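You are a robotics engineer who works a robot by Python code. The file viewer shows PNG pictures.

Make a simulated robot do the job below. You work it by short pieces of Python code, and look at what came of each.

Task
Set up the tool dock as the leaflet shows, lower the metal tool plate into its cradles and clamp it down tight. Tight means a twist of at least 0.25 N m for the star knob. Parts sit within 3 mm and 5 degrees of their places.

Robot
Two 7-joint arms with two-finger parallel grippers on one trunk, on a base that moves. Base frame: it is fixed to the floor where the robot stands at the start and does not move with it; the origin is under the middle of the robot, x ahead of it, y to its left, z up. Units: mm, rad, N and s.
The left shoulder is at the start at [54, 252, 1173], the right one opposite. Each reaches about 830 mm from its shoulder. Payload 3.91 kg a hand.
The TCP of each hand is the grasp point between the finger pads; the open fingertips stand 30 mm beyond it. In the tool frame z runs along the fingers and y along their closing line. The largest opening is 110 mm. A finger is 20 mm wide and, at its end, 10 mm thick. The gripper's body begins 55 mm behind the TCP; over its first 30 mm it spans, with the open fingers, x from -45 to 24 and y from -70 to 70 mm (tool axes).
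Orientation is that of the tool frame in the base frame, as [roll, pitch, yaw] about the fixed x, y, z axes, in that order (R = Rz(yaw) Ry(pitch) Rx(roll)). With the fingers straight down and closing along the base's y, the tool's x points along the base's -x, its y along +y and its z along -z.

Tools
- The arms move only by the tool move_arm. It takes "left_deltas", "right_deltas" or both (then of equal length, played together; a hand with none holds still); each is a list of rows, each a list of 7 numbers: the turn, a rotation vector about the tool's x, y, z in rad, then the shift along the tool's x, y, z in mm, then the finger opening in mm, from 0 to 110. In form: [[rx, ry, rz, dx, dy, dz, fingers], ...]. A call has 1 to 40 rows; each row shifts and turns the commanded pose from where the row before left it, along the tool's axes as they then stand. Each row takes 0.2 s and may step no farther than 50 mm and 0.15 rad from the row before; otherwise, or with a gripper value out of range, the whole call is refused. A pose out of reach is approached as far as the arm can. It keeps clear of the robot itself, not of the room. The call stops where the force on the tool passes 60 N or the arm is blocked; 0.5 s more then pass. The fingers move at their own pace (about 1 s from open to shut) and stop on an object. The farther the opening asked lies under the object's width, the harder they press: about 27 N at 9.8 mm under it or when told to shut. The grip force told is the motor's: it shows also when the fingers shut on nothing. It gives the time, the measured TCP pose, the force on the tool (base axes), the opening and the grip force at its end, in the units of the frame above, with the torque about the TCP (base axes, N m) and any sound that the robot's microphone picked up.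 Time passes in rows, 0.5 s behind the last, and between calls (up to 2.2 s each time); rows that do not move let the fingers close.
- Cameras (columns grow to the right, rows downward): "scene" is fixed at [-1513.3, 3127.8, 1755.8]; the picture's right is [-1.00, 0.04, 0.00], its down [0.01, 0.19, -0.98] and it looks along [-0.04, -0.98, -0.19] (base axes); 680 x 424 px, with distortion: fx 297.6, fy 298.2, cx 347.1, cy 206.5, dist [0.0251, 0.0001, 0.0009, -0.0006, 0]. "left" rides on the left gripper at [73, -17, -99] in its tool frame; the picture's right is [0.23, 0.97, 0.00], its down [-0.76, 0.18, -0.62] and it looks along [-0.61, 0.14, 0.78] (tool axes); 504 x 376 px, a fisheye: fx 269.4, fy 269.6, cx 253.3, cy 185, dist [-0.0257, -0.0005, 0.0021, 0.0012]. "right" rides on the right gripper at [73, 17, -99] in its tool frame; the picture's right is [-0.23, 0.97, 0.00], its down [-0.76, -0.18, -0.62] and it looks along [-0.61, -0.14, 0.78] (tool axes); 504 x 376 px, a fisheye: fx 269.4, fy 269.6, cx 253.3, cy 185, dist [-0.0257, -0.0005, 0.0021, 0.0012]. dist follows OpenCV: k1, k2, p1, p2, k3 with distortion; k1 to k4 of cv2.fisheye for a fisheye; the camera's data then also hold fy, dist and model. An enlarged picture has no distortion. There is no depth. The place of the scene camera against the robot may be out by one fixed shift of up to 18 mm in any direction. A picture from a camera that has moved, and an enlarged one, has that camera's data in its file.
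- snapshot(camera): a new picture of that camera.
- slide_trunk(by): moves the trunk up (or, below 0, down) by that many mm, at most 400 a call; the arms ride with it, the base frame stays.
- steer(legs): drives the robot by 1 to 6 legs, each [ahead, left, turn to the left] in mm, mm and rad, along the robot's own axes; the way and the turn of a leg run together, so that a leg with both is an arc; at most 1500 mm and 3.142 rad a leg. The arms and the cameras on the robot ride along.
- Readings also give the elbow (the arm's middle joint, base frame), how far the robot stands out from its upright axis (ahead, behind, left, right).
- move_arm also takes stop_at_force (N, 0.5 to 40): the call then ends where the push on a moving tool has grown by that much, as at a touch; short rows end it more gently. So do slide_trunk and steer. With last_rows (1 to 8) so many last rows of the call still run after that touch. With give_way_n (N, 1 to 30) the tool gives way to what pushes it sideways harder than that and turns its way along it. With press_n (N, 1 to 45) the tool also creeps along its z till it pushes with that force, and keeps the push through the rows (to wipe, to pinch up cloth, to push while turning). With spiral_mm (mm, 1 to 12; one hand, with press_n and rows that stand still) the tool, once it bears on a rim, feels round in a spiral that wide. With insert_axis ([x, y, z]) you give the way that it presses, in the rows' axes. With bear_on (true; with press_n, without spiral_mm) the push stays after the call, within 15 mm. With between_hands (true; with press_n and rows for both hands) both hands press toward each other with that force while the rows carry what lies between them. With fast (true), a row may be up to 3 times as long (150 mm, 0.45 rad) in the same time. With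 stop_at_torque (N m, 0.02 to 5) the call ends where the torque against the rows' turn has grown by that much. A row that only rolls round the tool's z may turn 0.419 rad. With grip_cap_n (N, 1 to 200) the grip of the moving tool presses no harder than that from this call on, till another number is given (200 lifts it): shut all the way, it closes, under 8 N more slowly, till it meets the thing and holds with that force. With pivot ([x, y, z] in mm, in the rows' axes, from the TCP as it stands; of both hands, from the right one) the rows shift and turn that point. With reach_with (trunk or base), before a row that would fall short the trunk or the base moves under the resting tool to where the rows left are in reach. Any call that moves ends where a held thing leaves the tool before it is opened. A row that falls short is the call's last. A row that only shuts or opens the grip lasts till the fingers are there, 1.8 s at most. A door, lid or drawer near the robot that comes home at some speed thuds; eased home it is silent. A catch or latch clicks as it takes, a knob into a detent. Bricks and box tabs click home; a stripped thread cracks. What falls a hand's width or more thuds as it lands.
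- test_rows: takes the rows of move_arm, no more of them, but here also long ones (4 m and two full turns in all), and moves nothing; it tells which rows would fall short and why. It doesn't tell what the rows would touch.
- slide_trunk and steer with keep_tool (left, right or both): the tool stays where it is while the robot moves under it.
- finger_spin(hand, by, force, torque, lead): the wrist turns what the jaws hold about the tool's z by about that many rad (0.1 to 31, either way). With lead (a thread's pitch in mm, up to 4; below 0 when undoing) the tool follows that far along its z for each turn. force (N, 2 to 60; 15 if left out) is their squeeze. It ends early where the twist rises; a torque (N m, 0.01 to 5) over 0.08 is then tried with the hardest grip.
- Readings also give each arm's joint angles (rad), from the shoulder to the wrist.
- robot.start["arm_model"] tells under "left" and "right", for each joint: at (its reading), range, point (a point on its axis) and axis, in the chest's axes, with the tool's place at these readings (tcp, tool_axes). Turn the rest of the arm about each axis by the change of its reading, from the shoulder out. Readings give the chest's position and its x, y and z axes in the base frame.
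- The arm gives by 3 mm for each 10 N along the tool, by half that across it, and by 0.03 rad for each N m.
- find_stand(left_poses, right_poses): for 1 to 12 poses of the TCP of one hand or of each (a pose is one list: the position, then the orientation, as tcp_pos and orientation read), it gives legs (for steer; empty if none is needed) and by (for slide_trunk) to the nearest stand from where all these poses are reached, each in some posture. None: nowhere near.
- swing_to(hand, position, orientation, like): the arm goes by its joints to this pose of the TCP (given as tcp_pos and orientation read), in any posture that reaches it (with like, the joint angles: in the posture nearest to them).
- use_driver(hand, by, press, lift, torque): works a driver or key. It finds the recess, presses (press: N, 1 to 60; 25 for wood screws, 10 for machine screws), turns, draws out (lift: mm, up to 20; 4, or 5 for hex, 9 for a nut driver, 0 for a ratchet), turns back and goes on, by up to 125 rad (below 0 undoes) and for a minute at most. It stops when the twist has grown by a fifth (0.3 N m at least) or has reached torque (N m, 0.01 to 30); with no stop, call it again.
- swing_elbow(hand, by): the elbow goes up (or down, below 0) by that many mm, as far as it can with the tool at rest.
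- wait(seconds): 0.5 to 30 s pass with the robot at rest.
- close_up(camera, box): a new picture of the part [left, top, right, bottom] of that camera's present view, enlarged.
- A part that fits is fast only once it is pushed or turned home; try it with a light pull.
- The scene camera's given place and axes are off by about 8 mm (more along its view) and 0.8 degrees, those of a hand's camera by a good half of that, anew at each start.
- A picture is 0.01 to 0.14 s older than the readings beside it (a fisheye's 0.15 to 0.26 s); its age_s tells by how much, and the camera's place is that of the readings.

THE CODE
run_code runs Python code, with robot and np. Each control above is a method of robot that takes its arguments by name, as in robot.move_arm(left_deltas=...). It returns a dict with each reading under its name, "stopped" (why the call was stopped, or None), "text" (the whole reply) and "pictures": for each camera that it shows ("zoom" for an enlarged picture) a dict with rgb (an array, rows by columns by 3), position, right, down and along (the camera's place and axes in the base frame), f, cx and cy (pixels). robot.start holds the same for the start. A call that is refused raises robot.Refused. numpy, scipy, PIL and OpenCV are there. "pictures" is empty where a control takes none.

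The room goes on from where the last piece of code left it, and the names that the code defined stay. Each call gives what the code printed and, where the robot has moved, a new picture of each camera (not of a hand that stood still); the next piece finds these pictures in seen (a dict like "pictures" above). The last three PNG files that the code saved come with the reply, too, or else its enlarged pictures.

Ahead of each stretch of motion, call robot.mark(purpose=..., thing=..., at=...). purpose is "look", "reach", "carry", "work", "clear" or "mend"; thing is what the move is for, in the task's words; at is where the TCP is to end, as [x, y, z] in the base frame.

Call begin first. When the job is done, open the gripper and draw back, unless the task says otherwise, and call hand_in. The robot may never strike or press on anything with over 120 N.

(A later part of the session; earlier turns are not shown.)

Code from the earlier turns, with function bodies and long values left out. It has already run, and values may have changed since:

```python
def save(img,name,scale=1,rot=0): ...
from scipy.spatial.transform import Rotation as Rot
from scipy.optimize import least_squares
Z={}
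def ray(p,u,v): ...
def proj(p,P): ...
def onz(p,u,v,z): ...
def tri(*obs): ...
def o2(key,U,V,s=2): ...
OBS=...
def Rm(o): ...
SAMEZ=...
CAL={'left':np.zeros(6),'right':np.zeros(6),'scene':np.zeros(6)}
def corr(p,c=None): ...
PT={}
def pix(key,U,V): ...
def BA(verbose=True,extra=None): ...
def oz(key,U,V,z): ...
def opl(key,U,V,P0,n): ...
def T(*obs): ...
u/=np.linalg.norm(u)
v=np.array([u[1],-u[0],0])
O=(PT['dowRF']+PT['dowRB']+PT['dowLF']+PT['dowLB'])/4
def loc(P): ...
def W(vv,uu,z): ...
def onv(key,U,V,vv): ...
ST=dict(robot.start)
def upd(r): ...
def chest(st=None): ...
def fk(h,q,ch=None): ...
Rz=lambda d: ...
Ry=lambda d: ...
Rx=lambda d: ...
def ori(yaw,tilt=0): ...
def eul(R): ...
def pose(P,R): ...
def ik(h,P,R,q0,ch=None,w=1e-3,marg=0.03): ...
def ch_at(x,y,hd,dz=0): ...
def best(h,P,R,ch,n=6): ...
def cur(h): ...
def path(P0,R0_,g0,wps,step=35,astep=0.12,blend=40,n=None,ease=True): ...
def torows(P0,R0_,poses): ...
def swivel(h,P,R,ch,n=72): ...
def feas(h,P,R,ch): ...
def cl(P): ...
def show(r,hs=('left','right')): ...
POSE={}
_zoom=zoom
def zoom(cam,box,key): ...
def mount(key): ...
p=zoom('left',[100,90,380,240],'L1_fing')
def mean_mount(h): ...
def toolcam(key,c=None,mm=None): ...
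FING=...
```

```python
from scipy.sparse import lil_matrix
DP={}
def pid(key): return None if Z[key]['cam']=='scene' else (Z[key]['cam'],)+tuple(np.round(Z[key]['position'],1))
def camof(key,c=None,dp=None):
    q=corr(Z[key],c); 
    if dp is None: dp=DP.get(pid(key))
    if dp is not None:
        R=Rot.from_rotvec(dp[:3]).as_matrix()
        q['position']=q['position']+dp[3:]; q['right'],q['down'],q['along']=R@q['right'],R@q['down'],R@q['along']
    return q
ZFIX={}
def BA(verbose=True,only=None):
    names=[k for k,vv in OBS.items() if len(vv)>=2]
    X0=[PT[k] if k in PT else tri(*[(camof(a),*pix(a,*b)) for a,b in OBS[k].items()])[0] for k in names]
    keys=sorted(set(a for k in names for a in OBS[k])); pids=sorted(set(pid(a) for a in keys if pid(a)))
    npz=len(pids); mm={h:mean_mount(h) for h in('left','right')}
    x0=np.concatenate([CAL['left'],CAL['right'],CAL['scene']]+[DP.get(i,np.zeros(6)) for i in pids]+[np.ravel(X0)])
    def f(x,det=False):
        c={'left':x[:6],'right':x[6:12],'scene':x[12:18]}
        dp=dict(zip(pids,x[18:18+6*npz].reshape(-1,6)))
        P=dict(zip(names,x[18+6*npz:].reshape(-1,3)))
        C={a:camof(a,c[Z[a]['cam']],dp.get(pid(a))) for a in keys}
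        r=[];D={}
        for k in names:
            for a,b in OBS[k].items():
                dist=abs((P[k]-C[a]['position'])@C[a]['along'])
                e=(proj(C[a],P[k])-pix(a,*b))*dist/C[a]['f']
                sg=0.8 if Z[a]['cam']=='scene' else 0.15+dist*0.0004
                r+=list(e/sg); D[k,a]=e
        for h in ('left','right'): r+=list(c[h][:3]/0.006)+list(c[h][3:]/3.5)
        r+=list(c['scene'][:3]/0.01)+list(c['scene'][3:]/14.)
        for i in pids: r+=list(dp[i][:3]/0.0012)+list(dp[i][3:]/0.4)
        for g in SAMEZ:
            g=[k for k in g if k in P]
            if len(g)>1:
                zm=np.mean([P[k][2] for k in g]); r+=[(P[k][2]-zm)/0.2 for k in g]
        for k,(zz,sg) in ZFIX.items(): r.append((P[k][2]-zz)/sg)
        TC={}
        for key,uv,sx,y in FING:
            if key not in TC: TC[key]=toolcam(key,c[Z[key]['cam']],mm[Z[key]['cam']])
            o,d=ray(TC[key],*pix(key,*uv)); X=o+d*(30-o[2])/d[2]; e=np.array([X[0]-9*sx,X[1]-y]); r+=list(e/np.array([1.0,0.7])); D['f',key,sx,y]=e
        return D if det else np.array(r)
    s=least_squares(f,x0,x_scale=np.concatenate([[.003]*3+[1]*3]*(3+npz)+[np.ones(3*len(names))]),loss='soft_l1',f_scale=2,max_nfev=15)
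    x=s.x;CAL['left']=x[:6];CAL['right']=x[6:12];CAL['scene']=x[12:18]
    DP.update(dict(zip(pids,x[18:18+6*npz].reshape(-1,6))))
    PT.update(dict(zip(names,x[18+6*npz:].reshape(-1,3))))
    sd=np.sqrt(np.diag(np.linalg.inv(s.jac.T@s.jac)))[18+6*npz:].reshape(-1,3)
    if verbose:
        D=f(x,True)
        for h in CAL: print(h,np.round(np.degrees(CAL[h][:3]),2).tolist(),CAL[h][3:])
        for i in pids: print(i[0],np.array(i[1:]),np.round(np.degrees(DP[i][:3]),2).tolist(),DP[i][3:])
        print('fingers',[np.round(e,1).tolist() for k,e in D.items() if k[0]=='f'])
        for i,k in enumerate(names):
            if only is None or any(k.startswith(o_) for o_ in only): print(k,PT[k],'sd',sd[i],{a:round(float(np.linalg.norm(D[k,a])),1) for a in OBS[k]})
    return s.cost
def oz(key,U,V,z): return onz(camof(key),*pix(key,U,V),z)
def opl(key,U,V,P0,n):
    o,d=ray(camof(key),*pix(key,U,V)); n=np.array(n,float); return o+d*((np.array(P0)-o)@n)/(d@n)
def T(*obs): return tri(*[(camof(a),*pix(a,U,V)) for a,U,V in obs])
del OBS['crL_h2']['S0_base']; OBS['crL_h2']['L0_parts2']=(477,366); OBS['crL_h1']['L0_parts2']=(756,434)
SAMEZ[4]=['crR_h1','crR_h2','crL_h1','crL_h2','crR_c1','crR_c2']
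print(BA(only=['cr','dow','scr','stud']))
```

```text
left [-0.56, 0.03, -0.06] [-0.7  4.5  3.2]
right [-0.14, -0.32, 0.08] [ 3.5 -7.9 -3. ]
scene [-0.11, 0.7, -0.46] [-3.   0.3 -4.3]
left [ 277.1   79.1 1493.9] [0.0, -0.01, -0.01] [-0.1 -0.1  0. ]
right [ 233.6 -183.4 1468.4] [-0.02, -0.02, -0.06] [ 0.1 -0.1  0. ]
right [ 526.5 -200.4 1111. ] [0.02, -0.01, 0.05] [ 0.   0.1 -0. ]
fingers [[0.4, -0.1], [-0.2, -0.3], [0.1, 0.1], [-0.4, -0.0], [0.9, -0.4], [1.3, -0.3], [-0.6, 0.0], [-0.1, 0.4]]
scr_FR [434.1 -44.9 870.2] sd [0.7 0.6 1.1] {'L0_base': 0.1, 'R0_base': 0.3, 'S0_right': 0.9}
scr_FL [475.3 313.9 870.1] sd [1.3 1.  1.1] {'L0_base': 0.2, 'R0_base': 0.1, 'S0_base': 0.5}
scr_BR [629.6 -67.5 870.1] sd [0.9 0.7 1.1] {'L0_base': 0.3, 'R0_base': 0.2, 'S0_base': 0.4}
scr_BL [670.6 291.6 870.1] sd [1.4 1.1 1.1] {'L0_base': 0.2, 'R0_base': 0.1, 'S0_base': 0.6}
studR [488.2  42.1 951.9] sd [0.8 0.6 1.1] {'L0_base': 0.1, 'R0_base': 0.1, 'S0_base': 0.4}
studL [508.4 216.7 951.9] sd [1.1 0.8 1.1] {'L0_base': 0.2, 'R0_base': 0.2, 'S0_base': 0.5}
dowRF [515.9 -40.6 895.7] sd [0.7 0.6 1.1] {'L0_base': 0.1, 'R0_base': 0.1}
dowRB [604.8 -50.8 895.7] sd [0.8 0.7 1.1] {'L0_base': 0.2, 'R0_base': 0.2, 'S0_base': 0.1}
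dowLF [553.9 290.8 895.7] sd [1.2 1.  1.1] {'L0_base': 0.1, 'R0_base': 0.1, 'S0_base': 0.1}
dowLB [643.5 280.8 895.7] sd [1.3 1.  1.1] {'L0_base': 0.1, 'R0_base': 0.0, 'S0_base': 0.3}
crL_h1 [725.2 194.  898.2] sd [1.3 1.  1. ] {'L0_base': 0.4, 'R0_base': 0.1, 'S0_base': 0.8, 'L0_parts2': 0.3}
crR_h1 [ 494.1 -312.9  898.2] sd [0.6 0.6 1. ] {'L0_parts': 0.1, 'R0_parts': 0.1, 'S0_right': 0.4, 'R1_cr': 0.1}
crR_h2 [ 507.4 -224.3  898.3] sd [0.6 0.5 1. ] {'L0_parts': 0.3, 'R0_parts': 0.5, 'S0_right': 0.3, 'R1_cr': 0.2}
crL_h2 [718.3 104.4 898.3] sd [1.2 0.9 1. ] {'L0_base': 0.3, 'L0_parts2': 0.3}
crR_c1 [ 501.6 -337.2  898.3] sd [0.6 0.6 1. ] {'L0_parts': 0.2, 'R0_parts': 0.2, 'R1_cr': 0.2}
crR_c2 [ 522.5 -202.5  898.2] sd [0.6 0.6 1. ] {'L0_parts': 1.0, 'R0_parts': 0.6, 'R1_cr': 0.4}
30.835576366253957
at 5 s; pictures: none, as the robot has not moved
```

```python
GRIP={'left':110.,'right':110.}
def est(h):
    return cur(h)
def mv(h,wps,step=35,astep=0.12,blend=40,n=None,tail=None,test=True,ease=True,start=None,**kw):
    P,R=start if start is not None else est(h)
    wps=[(w[0],w[1],w[2] if len(w)>2 else GRIP[h]) for w in wps]
    poses=path(P,R,GRIP[h],wps,step,astep,blend,n,ease)
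    rows=torows(P,R,poses)
    if tail: rows+= [[0.]*6+[float(g)] for g in tail]
    if test:
        t=robot.test_rows(**{h+'_deltas':rows})
        if 'every row is in reach' not in t['text']: print('NOT RUN:',t['text']); return None
    r=robot.move_arm(**{h+'_deltas':rows},**kw); GRIP[h]=rows[-1][6]
    return show(r,(h,))
def grip(h,g,nrows=1,**kw):
    r=robot.move_arm(**{h+'_deltas':[[0.]*6+[float(g)]]*nrows},**kw); GRIP[h]=g; return show(r,(h,))
cA=(PT['crR_h1']+PT['crR_h2'])/2; a=PT['crR_h2']-PT['crR_h1']; a[2]=0; a/=np.linalg.norm(a); b=np.array([-a[1],a[0],0])
gA=cA+2.3*b; yawA=np.degrees(np.arctan2(a[1],a[0]))-180; print(gA,yawA)
robot.mark(purpose='reach',thing='right cradle',at=[float(gA[0]),float(gA[1]),908.])
r=mv('right',[([gA[0],gA[1],950],ori(yawA),52),([gA[0],gA[1],908],ori(yawA),48)],step=20,tail=[0])
print(r['text'])
```

```text
[ 498.5 -268.3  898.3] -98.5464045528644
t=7.3 stopped=None
 right tcp [496.5, -268.3, 907.3] rpy0 [0.0, -0.1, -98.5] F [-1.6, -0.8, 0.8] T [-0.03, -0.09, -0.04] gap 25.5 grip 26.6
   q [1.566, 0.859, -1.244, 1.784, -1.829, 1.635, -0.55] elbow [278.8, -488.4, 1087.0]
 right joints allow a turn about the tool's z of: [3.665, -2.443]
 robot x, y, heading: [1.5, -1.6, 0.001]
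 chest position: [35.2, -0.3, 1180.7]
 chest axes: [[0.9194, 0.0, -0.3934], [0.0, 1.0, 0.0], [0.3934, 0.0, 0.9194]]
time_s: 7.3
left_tcp_pos: [352.5, 96.9, 1395.8]
left_orientation: [3.141, -0.001, 3.14]
left_ft_force: [0.8, -0.2, -0.3]
left_torque: [-0.02, 0.01, -0.01]
left_finger_gap: 110.0
left_gripper_force: 0.1
left_joint angles: [2.929, 0.361, -1.58, 1.374, -0.698, 2.012, -1.925]
left_elbow: [242.8, 342.1, 1433.8]
right_tcp_pos: [496.5, -268.3, 907.3]
right_orientation: [3.141, 0.001, 1.422]
right_ft_force: [-1.6, -0.8, 0.8]
right_torque: [-0.03, -0.09, -0.04]
right_finger_gap: 25.5
right_gripper_force: 26.6
right_joint angles: [1.566, 0.859, -1.244, 1.784, -1.829, 1.635, -0.55]
right_elbow: [278.8, -488.4, 1087.0]
right joints allow a turn about the tool's z of: [3.665, -2.443]
trunk travel left (down, up): [-433.0, 82.0]
robot x, y, heading: [1.5, -1.6, 0.001]
stands out: [556.0, 280.0, 408.0, 561.0]
chest position: [35.2, -0.3, 1180.7]
chest axes: [[0.9194, 0.0, -0.3934], [0.0, 1.0, 0.0], [0.3934, 0.0, 0.9194]]
at 7 s; pictures: scene, right
```

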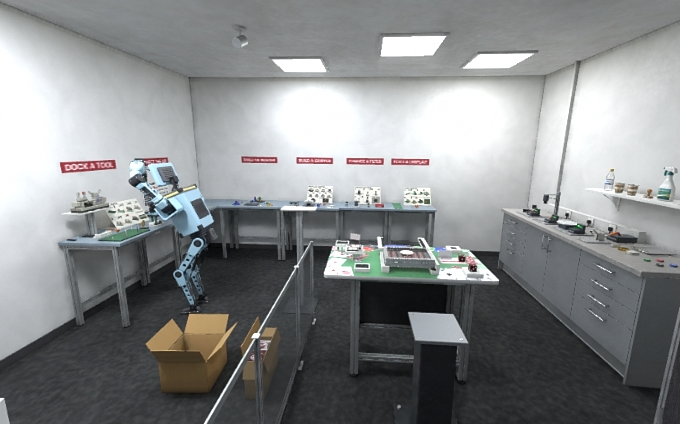

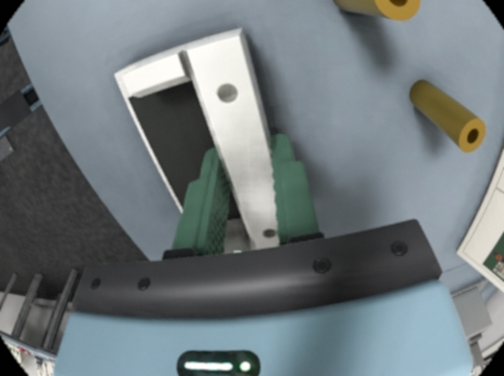

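```python
p=zoom('right',[170,60,340,250],'R2_cr'); save(p,'a.png',2); print(mount('R2_cr'))
p=zoom('right',[325,0,500,165],'R2_sp'); save(p,'b.png',2)
CMD={'right':(np.array([497.3,-268.5,907.8]),ori(yawA)),'left':cur('left')}
def camtcp(key):
    t,A=mean_mount(Z[key]['cam']); q=Z[key]; R=np.array([q['right'],q['down'],q['along']]).T@A.T
    return q['position']-R@t,R
for k in ('R0_base','R1_cr','R2_cr'): print(k,camtcp(k)[0],POSE[k][0])
print(fk('right',ST['right_joint angles'])[0])
```

```text
(array([  70.7,   18.7, -100.3]), [[-225.0, -762.2, -606.9], [974.3, -175.1, -141.4], [1.6, -623.1, 782.0]])
R0_base [ 305.2 -200.2 1367.9] [ 306.  -199.6 1367.7]
R1_cr [ 499.1 -268.5 1010.4] [ 500.3 -268.6 1010.2]
R2_cr [ 498.2 -269.3  907. ] [ 496.5 -268.3  907.3]
[ 496.5 -269.4  908.7]
at 7 s; pictures: a.png, b.png
```

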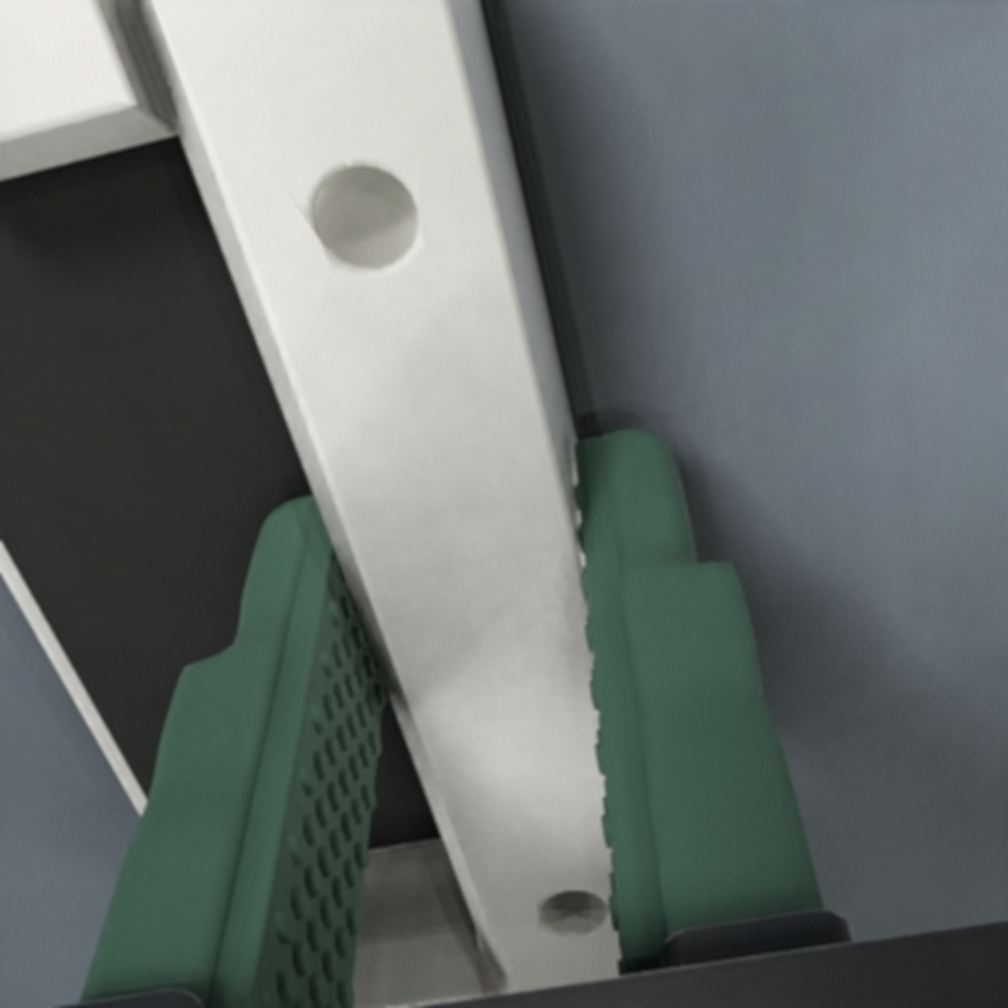

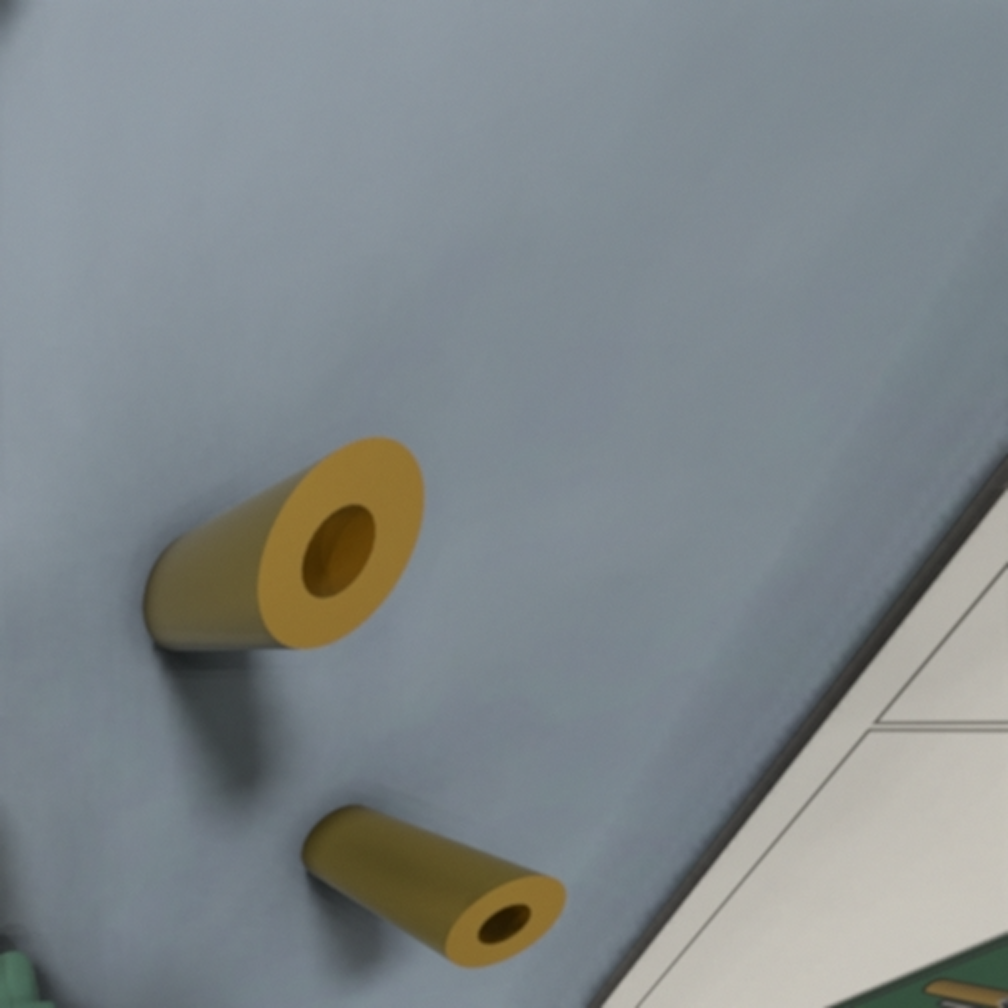

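```python
print('spA pred',oz('R2_sp',339,551,PT['spA'][2]),PT['spA']); print('spB pred',oz('R2_sp',504.5,923,PT['spB'][2]),PT['spB'])
print('h2',oz('R2_cr',365,216,898.3),PT['crR_h2'],'h1',oz('R2_cr',575,912,898.3),PT['crR_h1'])
OBS['spA']['R2_sp']=(339,551);OBS['spB']['R2_sp']=(504.5,923)
print(BA(only=['sp','crR','dowR']))
print('h2',oz('R2_cr',365,216,898.3),PT['crR_h2'],'h1',oz('R2_cr',575,912,898.3),PT['crR_h1'])
```

```text
spA pred [ 580.9 -203.2  914.2] [ 580.7 -202.3  914.2]
spB pred [ 615.1 -272.9  914.3] [ 615.4 -273.5  914.3]
h2 [ 507.6 -224.9  898.3] [ 507.4 -224.3  898.3] h1 [ 494.9 -312.4  898.3] [ 494.1 -312.9  898.2]
left [-0.51, 0.07, -0.04] [-0.8  4.6  2.8]
right [-0.09, -0.26, 0.12] [ 2.4 -7.8 -2.9]
scene [-0.12, 0.71, -0.49] [-0.5 -0.6 -9.3]
left [ 277.1   79.1 1493.9] [0.01, -0.0, -0.01] [-0.2 -0.1  0.1]
right [ 233.6 -183.4 1468.4] [-0.03, -0.01, -0.04] [ 0.1  0.  -0.1]
right [ 525.4 -201.  1007.5] [0.0, -0.0, -0.02] [-0.2  0.3  0.3]
right [ 526.5 -200.4 1111. ] [-0.0, -0.03, 0.06] [ 0.3 -0.2 -0.3]
fingers [[0.3, -0.1], [-0.2, -0.3], [-0.0, 0.3], [-0.4, 0.2], [1.0, -0.6], [1.3, -0.4], [-0.6, 0.1], [-0.1, 0.5]]
dowRF [515.7 -40.6 894.8] sd [0.7 0.6 1. ] {'L0_base': 0.1, 'R0_base': 0.1}
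dowRB [604.6 -50.8 894.8] sd [0.8 0.7 1. ] {'L0_base': 0.2, 'R0_base': 0.3, 'S0_base': 0.1}
crR_h1 [ 493.8 -313.3  897.4] sd [0.5 0.6 0.9] {'L0_parts': 0.1, 'R0_parts': 0.1, 'S0_right': 0.4, 'R1_cr': 0.0}
crR_h2 [ 507.1 -224.5  897.5] sd [0.5 0.5 0.9] {'L0_parts': 0.3, 'R0_parts': 0.5, 'S0_right': 0.4, 'R1_cr': 0.2}
spA [ 580.7 -202.6  913. ] sd [0.6 0.5 0.9] {'L0_parts': 0.3, 'R0_parts': 0.5, 'S0_right': 0.2, 'R1_cr': 0.1, 'R2_sp': 0.2}
spB [ 615.6 -273.9  913.1] sd [0.6 0.7 0.9] {'L0_parts': 0.3, 'R0_parts': 0.4, 'S0_right': 0.4, 'R1_cr': 0.2, 'R2_sp': 0.2}
crR_c1 [ 501.3 -337.6  897.5] sd [0.5 0.6 0.9] {'L0_parts': 0.2, 'R0_parts': 0.3, 'R1_cr': 0.2}
crR_c2 [ 522.1 -202.7  897.4] sd [0.5 0.5 0.9] {'L0_parts': 0.9, 'R0_parts': 0.7, 'R1_cr': 0.4}
34.93064264579729
h2 [ 506.5 -224.4  898.3] [ 507.1 -224.5  897.5] h1 [ 493.7 -312.   898.3] [ 493.8 -313.3  897.4]
at 7 s; pictures: none, as the robot has not moved
```

```python
MS={'left':{},'right':{}}
def addms(h,q,t,R): MS[h][tuple(np.round(q['position'],1))]=(R.T@(q['position']-t),R.T@np.array([q['right'],q['down'],q['along']]).T)
for k in POSE: addms(Z[k]['cam'],Z[k],*POSE[k])
def mean_mount(h):
    vals=list(MS[h].values())
    return np.mean([x[0] for x in vals],0),Rot.from_matrix(np.array([x[1] for x in vals])).mean().as_matrix()
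def est(h):
    q=robot.snapshot(camera=h)['pictures'][h]; addms(h,q,*cur(h))
    t,A=mean_mount(h); R=np.array([q['right'],q['down'],q['along']]).T@A.T; U_,_,Vt=np.linalg.svd(R); R=U_@Vt
    return q['position']-R@t,R
def inhand(key,U,V,zt):
    o,d=ray(toolcam(key),*pix(key,U,V)); return o+d*(zt-o[2])/d[2]
Pc,Rc=est('right'); zt=Pc[2]-897.5; print(Pc,zt)
for z_ in (zt-1,zt,zt+1):
    hN=inhand('R2_cr',365,216,z_);hF=inhand('R2_cr',575,912,z_);print(hN,hF,np.linalg.norm(hN-hF))
hN=inhand('R2_cr',365,216,zt);hF=inhand('R2_cr',575,912,zt)
def place2(a_t,b_t,A,B,tilt=0,R_ref=None):
    """tool pose putting in-hand points a_t,b_t on world A,B (turn about vertical from R_ref)"""
    R=R_ref if R_ref is not None else ori(0,tilt)
    d1=R@(b_t-a_t); d2=np.array(B)-np.array(A)
    R=Rz(np.degrees(np.arctan2(d2[1],d2[0])-np.arctan2(d1[1],d1[0])))@R
    return (np.array(A)+np.array(B))/2-R@((a_t+b_t)/2),R
def yawof(R): return np.degrees(np.arctan2(R[1,1],R[0,1]))-90
top=lambda P,z: np.array([P[0],P[1],z])
zb=PT['scr_FR'][2]
Pt,Rt=place2(hN,hF,top(PT['dowRB'],zb+38.3),top(PT['dowRF'],zb+38.3)); print(Pt,yawof(Rt),zb)
robot.mark(purpose='carry',thing='right cradle',at=Pt.tolist())
r=mv('right',[(Pc+[0,0,75],Rc),([535,-120,990],ori(-180)),(Pt+[0,0,62],Rt),(Pt+[0,0,36],Rt)],step=30,astep=0.12,blend=35)
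```

```text
[ 498.2 -269.3  907. ] 9.473975950807812
[45.5  2.   8.5] [-42.6   2.2   8.5] 88.10592953729444
[45.2  1.8  9.5] [-43.7   2.    9.5] 88.93320411735151
[44.9  1.6 10.5] [-44.9   1.9  10.5] 89.76047869740859
[559.6 -43.7 917. ] -186.71449879928355 869.2705912637168
t=11.9 stopped=stopped in row 20 (right hand): the held thing left the tool; the commanded pose is now the measured one
 right tcp [559.7, -42.2, 964.4] rpy0 [-0.1, -0.2, 173.3] F [1.5, 0.4, 0.2] T [0.04, -0.06, 0.0] gap 0.2 grip 19.0
   q [1.796, 0.209, -1.342, 1.29, -1.791, 1.702, 1.162] elbow [381.3, -291.2, 1121.9]
 right joints allow a turn about the tool's z of: [1.92, -4.189]
 robot x, y, heading: [1.5, -1.6, 0.001]
 chest position: [35.3, -0.2, 1180.7]
 chest axes: [[0.9194, 0.0, -0.3934], [-0.0001, 1.0, 0.0], [0.3934, 0.0001, 0.9194]]
 stopped in row 20 (right hand): the held thing left the tool; the commanded pose is now the measured one
at 12 s; pictures: scene, right
```

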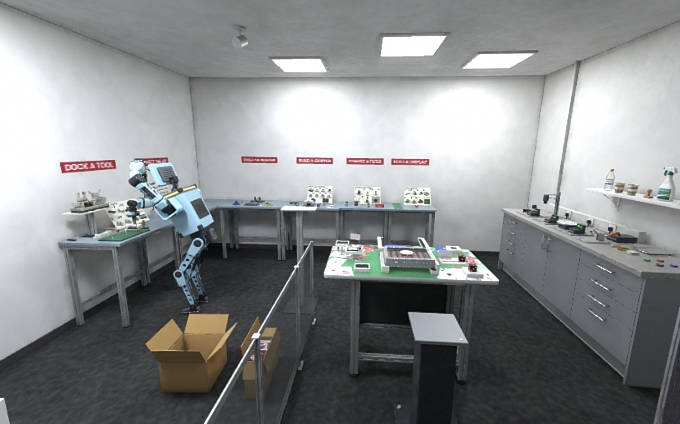

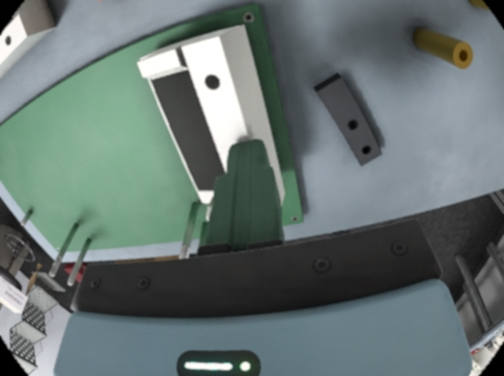

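```python
print(r['text'])
GRIP['right']=0
p=zoom('right',[125,5,315,225],'R3_cr'); save(p,'a.png',2)
p=zoom('scene',[108,220,144,242],'S3'); save(p,'b.png',2)
p=zoom('left',[140,55,230,145],'L3'); save(p,'c.png',2)
```

```text
time_s: 11.9
left_tcp_pos: [352.8, 97.1, 1395.6]
left_orientation: [3.141, -0.001, -3.141]
left_ft_force: [0.0, 0.2, -0.3]
left_torque: [-0.02, -0.03, -0.02]
left_finger_gap: 110.0
left_gripper_force: 0.0
left_joint angles: [2.929, 0.361, -1.58, 1.374, -0.698, 2.012, -1.925]
left_elbow: [239.6, 337.9, 1433.1]
right_tcp_pos: [559.7, -42.2, 964.4]
right_orientation: [-3.14, 0.004, -0.117]
right_ft_force: [1.5, 0.4, 0.2]
right_torque: [0.04, -0.06, 0.0]
right_finger_gap: 0.2
right_gripper_force: 19.0
right_joint angles: [1.796, 0.209, -1.342, 1.29, -1.791, 1.702, 1.162]
right_elbow: [381.3, -291.2, 1121.9]
right joints allow a turn about the tool's z of: [1.92, -4.189]
trunk travel left (down, up): [-432.0, 82.0]
robot x, y, heading: [1.5, -1.6, 0.001]
stands out: [659.0, 280.0, 408.0, 366.0]
chest position: [35.3, -0.2, 1180.7]
chest axes: [[0.9194, 0.0, -0.3934], [-0.0001, 1.0, 0.0], [0.3934, 0.0001, 0.9194]]
stopped in row 20 (right hand): the held thing left the tool; the commanded pose is now the measured one
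at 12 s; pictures: a.png, b.png, c.png
```

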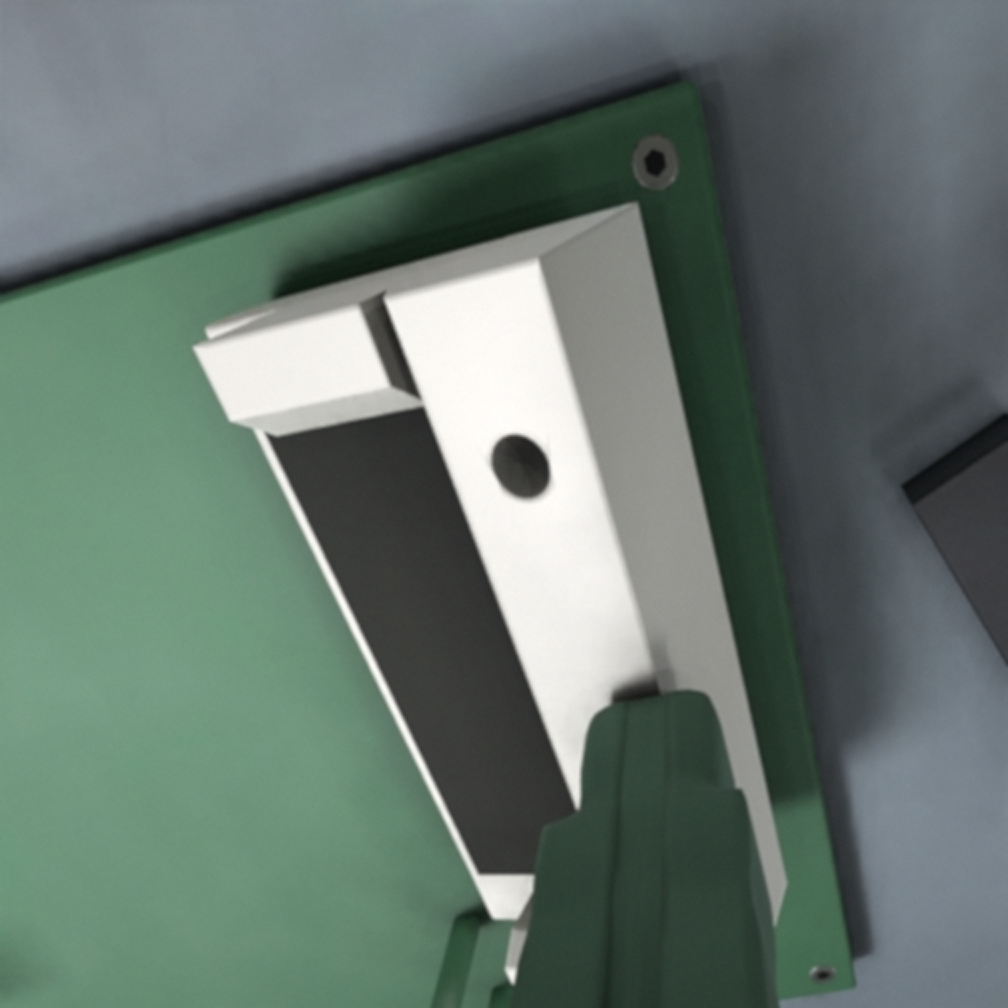

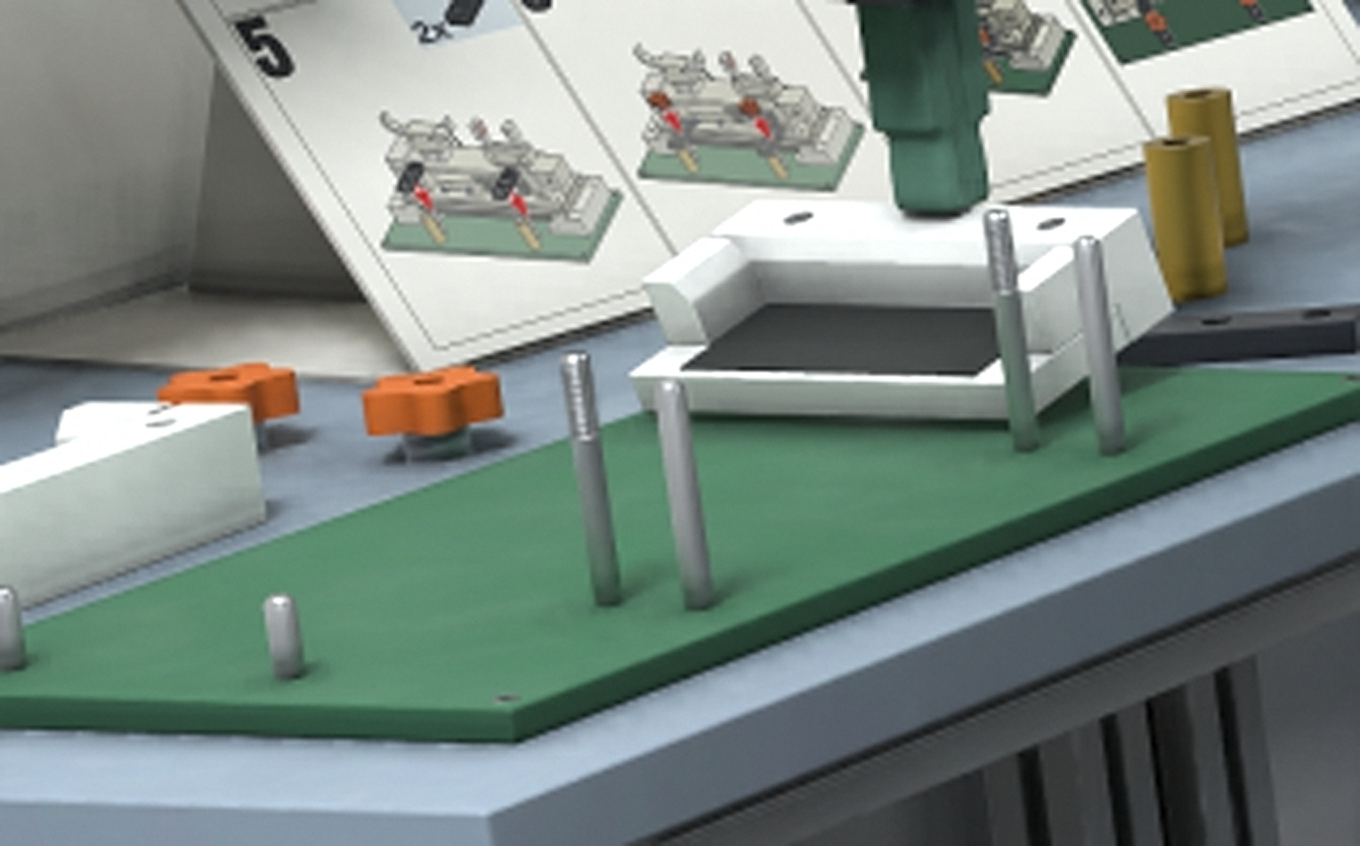

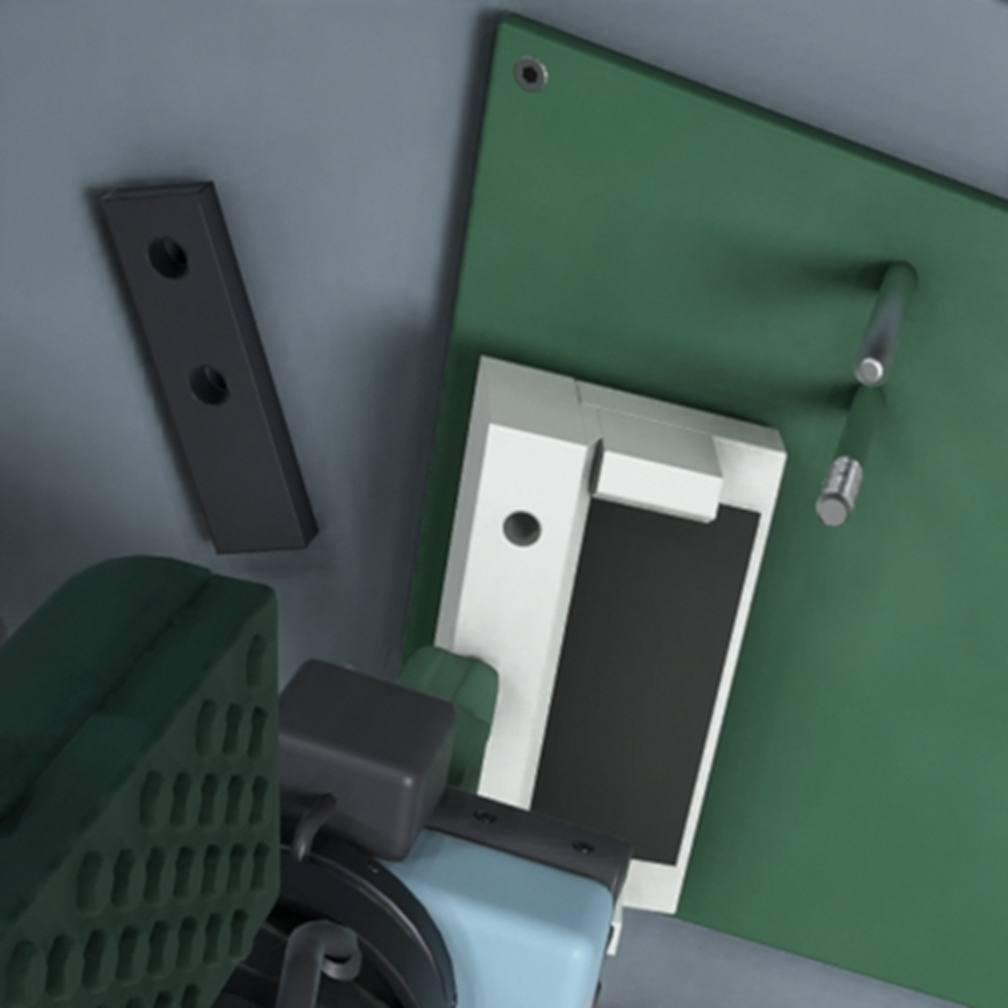

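```python
est('right');est('left')
p=zoom('right',[305,15,485,180],'R3_bar'); save(p,'a.png',2)
p=zoom('right',[0,190,125,300],'R3_left'); save(p,'b.png',2)
OBS['scr_BR']['R3_cr']=(655,162);OBS['scr_FR']['R3_cr']=(823,973)
OBS['scr_FR']['L3']=(530.5,74.5);OBS['pinR']['L3']=(869,371);OBS['studR']['L3']=(833,509)
OBS['barR_h1']['L3']=(168,257);OBS['barR_h2']['L3']=(209,384)
print(pid('L3'),pid('L0_base'))
print(oz('R3_cr',655,162,zb),PT['scr_BR'],oz('R3_cr',823,973,zb),PT['scr_FR'])
```

```text
('left', np.float64(277.3), np.float64(79.4), np.float64(1493.7)) ('left', np.float64(277.1), np.float64(79.1), np.float64(1493.9))
[631.2 -68.7 869.3] [629.4 -67.5 869.2] [436.4 -46.8 869.3] [433.7 -44.9 869.3]
at 12 s; pictures: a.png, b.png
```

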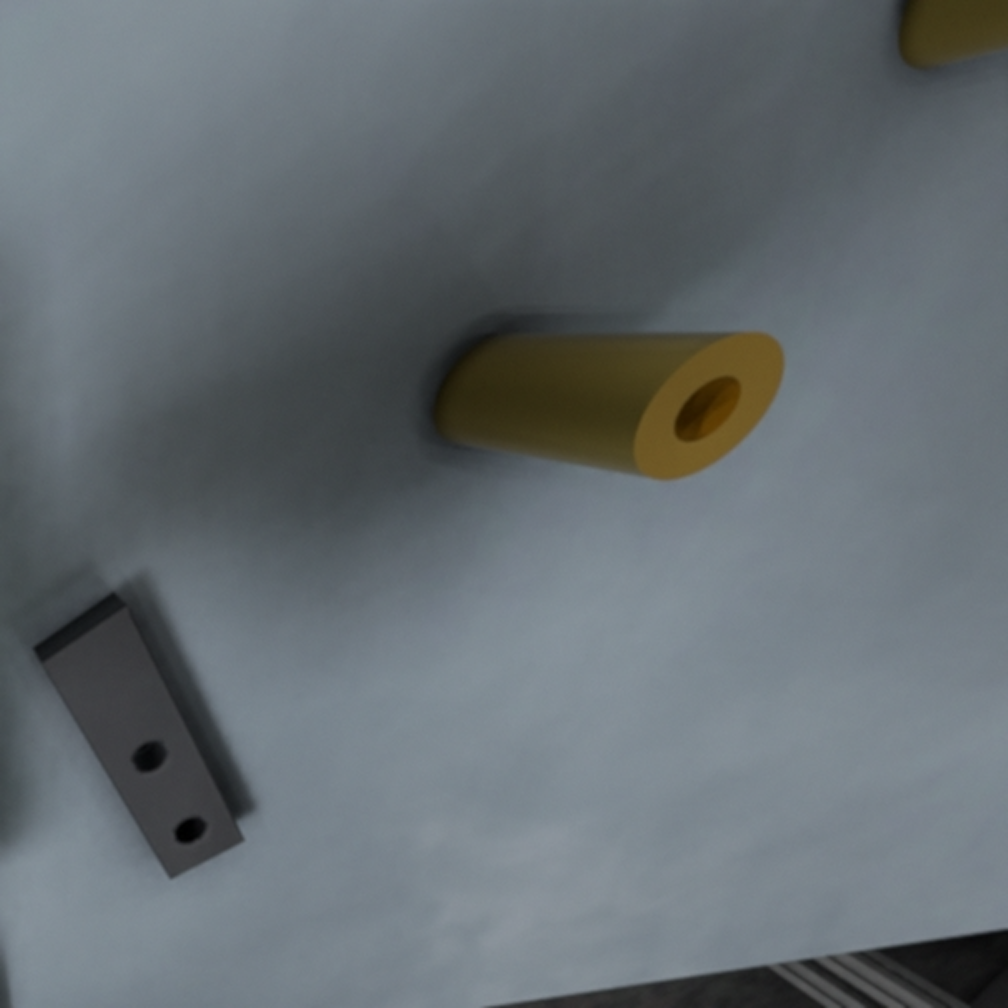

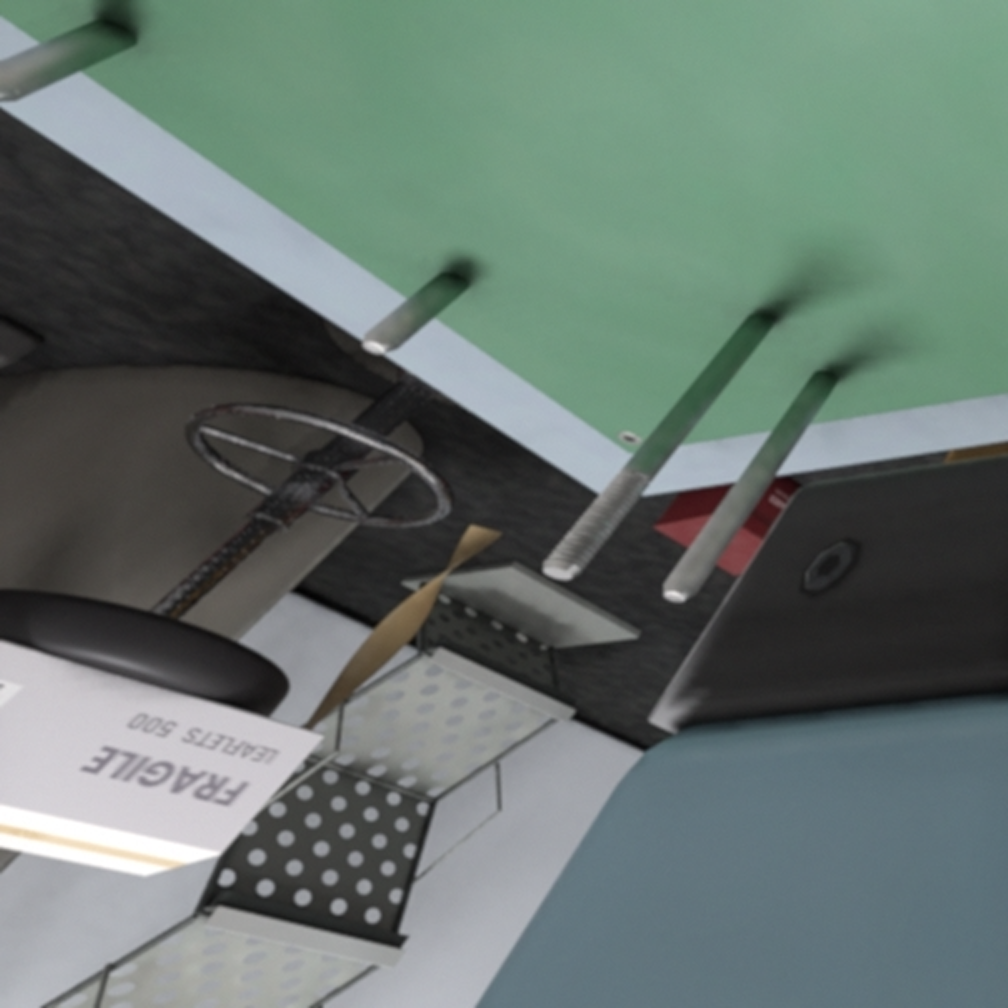

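```python
OBS['spA']['R3_bar']=(707.5,409);OBS['barR_h1']['R3_bar']=(190,829.5);OBS['barR_h2']['R3_bar']=(149,756)
OBS['scr_FL']['R3_left']=(629,438);OBS['studL']['R3_left']=(558,573);OBS['pinL']['R3_left']=(675,596);OBS['dowLF']['R3_left']=(374,347)
print(BA(only=['scr','dow','pin','stud','bar','sp']))
def frame():
    global u,v,O,zb
    u=PT['scr_FL']-PT['scr_FR']+PT['scr_BL']-PT['scr_BR'];u[2]=0;u/=np.linalg.norm(u); v=np.array([u[1],-u[0],0])
    O=(PT['dowRF']+PT['dowRB']+PT['dowLF']+PT['dowLB'])/4; zb=O[2]=PT['scr_FR'][2]
    global YAW; YAW=np.degrees(np.arctan2(v[1],v[0])); print('O',O,'yaw',YAW)
frame()
def fitpose(model_obs,P0,R0_,verbose=True):
    def f(x):
        R=Rot.from_rotvec(x[:3]).as_matrix()@R0_; r=[]
        for key,uv,m in model_obs:
            C=camof(key);X=x[3:]+R@np.array(m,float); dist=abs((X-C['position'])@C['along'])
            r+=list((proj(C,X)-pix(key,*uv))*dist/C['f']*(0.5 if Z[key]['cam']=='scene' else 1))
        return r
    s=least_squares(f,np.concatenate([np.zeros(3),P0]),loss='soft_l1',f_scale=0.5)
    if verbose: print('res',np.linalg.norm(np.reshape(s.fun,(-1,2)),axis=1))
    return s.x[3:],Rot.from_rotvec(s.x[:3]).as_matrix()@R0_
# cradle model: x along length, y toward opening, z up, origin mid of holes at bottom
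H=38
mo=[('R3_cr',(521,466),(45,0,H)),('R3_cr',(540,260),(67.5,-11,H)),('R3_cr',(637,204),(67.5,-11,0)),('R3_cr',(786,884),(-67.5,-11,0)),('R3_cr',(493,917),(-67.5,62,14)),
('L3',(521,528),(-45,0,H)),('L3',(491,424),(-67.5,-11,H)),('L3',(482,356),(-67.5,-11,0)),('L3',(786,452),(-67.5,62,14)),('L3',(780,430),(-67.5,62,0)),('L3',(675,912),(67.5,62,14)),
('S3',(797,218),(45,0,H)),('S3',(1050,223),(-45,0,H)),('S3',(1172,309),(-67.5,-11,0)),('S3',(632,374),(67.5,62,14))]
Pcr,Rcr=fitpose(mo,W(0,-167,895),Rz(YAW)@Rx(-22))
print(Pcr,loc(Pcr),Rot.from_matrix(Rcr).as_euler('xyz',degrees=True))
for m in[(45,0,0),(-45,0,0),(67,62,0),(-67,62,0)]: print(m,loc(Pcr+Rcr@np.array(m)))
print(loc(PT['dowRB']),loc(PT['dowRF']))
```

```text
left [-0.55, -0.03, 0.04] [-0.7  4.6  3.1]
right [-0.09, -0.33, 0.26] [ 2.4 -7.  -2.7]
scene [-0.13, 0.83, -0.43] [ -6.6   1.2 -13.9]
left [ 277.1   79.1 1493.9] [0.0, -0.01, -0.02] [-0.  -0.1  0.1]
left [ 277.3   79.4 1493.7] [-0.0, 0.0, 0.0] [-0.  0.  0.]
right [ 233.6 -183.4 1468.4] [-0.06, 0.03, -0.02] [-0.2 -0.  -0.1]
right [ 525.4 -201.  1007.5] [0.01, -0.01, -0.01] [0.  0.4 0.3]
right [ 526.5 -200.4 1111. ] [-0.0, -0.05, 0.07] [ 0.6 -0.3 -0.5]
right [ 632.3  -70.7 1064.6] [-0.02, 0.06, -0.03] [-0.3  0.   0.1]
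fingers [[0.2, 0.3], [-0.4, 0.1], [0.2, 0.5], [-0.2, 0.4], [0.9, -0.5], [1.3, -0.4], [-0.9, 0.1], [-0.4, 0.4]]
scr_FR [434.4 -45.6 869. ] sd [0.5 0.4 0.8] {'L0_base': 0.2, 'R0_base': 0.4, 'S0_right': 0.9, 'R3_cr': 0.2, 'L3': 0.2}
scr_FL [476.3 314.2 869. ] sd [0.9 0.7 0.8] {'L0_base': 0.2, 'R0_base': 0.1, 'S0_base': 0.5, 'R3_left': 0.0}
scr_BR [630.  -68.5 869. ] sd [0.4 0.4 0.8] {'L0_base': 0.2, 'R0_base': 0.3, 'S0_base': 0.5, 'R3_cr': 0.0}
scr_BL [672.  291.3 869. ] sd [1.  0.8 0.8] {'L0_base': 0.2, 'R0_base': 0.0, 'S0_base': 0.6}
pinR [459.2  45.3 942.7] sd [0.5 0.4 0.8] {'L0_base': 0.4, 'R0_base': 0.2, 'S0_base': 1.2, 'L3': 0.3}
studR [488.6  41.7 951. ] sd [0.5 0.4 0.8] {'L0_base': 0.1, 'R0_base': 0.3, 'S0_base': 0.5, 'L3': 0.3}
pinL [479.3 220.1 942.8] sd [0.7 0.6 0.8] {'L0_base': 0.1, 'R0_base': 0.1, 'S0_base': 0.4, 'R3_left': 0.0}
studL [509.2 216.5 951.1] sd [0.7 0.6 0.7] {'L0_base': 0.2, 'R0_base': 0.2, 'S0_base': 0.5, 'R3_left': 0.1}
dowRF [516.2 -41.3 894.7] sd [0.5 0.4 0.8] {'L0_base': 0.1, 'R0_base': 0.1}
dowRB [605.2 -51.7 894.7] sd [0.6 0.5 0.8] {'L0_base': 0.3, 'R0_base': 0.3, 'S0_base': 0.0}
dowLF [555.1 290.8 894.8] sd [0.8 0.7 0.8] {'L0_base': 0.1, 'R0_base': 0.1, 'S0_base': 0.2, 'R3_left': 0.0}
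dowLB [644.7 280.6 894.8] sd [0.9 0.7 0.8] {'L0_base': 0.1, 'R0_base': 0.1, 'S0_base': 0.3}
spA [ 580.8 -203.5  913.1] sd [0.4 0.3 0.7] {'L0_parts': 0.4, 'R0_parts': 0.4, 'S0_right': 0.2, 'R1_cr': 0.1, 'R2_sp': 0.1, 'R3_bar': 0.0}
spB [ 615.6 -274.9  913.2] sd [0.5 0.4 0.7] {'L0_parts': 0.3, 'R0_parts': 0.3, 'S0_right': 0.2, 'R1_cr': 0.2, 'R2_sp': 0.1}
barR_h1 [ 494.8 -129.3  869.5] sd [0.4 0.4 0.8] {'L0_parts': 0.3, 'R0_parts': 0.1, 'S0_right': 1.2, 'L3': 0.2, 'R3_bar': 0.1}
barR_h2 [ 523.4 -120.5  869.3] sd [0.4 0.4 0.8] {'L0_parts': 0.2, 'R0_parts': 0.2, 'S0_right': 1.0, 'L3': 0.0, 'R3_bar': 0.2}
barL_h1 [905.6 280.3 868.7] sd [1.3 1.  1.2] {'L0_parts2': 0.1, 'S0_left': 0.3}
barL_h2 [934.8 271.6 868.9] sd [1.4 1.  1.2] {'L0_parts2': 0.0, 'S0_left': 0.0}
42.06372398932156
O [580.3 119.6 869. ] yaw -6.650403063210004
res [0.2 0.2 0.4 0.2 0.3 0.6 0.2 0.6 0.5 0.4 0.3 0.4 0.4 0.7 0.3]
[561.2 -46.5 890.7] [   0.2 -167.2   21.7] [-16.3   0.2  -6.7]
(45, 0, 0) [  45.2 -167.2   21.5]
(-45, 0, 0) [ -44.8 -167.1   21.9]
(67, 62, 0) [  67.2 -107.7    4. ]
(-67, 62, 0) [ -66.8 -107.6    4.5]
[  44.6 -167.3   25.7] [ -45.  -167.2   25.7]
at 12 s; pictures: none, as the robot has not moved
```

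```python
Rg=Rcr@np.diag([1.,-1,-1]); Pg=Pcr+Rcr@np.array([0,25.5,33.])
Pc,Rc=est('right'); print(Pc,Pg)
robot.mark(purpose='mend',thing='right cradle',at=Pg.tolist())
r=mv('right',[(Pg-Rg[:,2]*52,Rg,86),(Pg-Rg[:,2]*40,Rg,86),(Pg,Rg,85)],step=12,astep=0.06,blend=8,stop_at_force=10)
Pc,Rc=est('right'); print(Pc,Pg)
```

```text
[562.1 -44.6 964.3] [565.2 -13.  915.2]
t=16.3 stopped=None
 right tcp [563.6, -11.5, 915.6] rpy0 [16.3, -0.1, 173.2] F [0.2, -0.5, 1.9] T [0.06, -0.07, -0.02] gap 85.3 grip 0.0
   q [1.803, -0.066, -1.513, 0.932, -1.873, 1.78, 1.107] elbow [379.4, -198.9, 1118.1]
 right joints allow a turn about the tool's z of: [1.92, -4.014]
 robot x, y, heading: [1.5, -1.6, 0.001]
 chest position: [34.8, -0.3, 1180.8]
 chest axes: [[0.9196, 0.0, -0.3929], [0.0, 1.0, 0.0], [0.3929, 0.0, 0.9196]]
[565.  -11.7 916. ] [565.2 -13.  915.2]
at 16 s; pictures: scene, right
```

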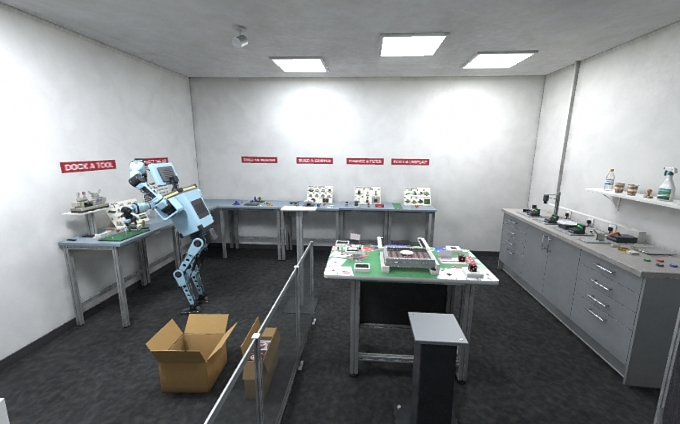

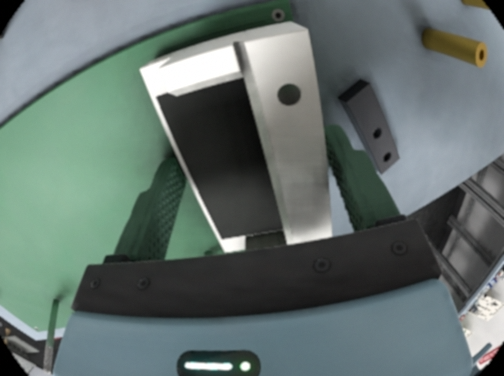

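```python
p=zoom('right',[135,15,375,255],'R4_cr'); save(p,'a.png',2)
p=zoom('scene',[112,224,138,241],'S4'); save(p,'b.png',2)
```

```text
at 16 s; pictures: a.png, b.png
```

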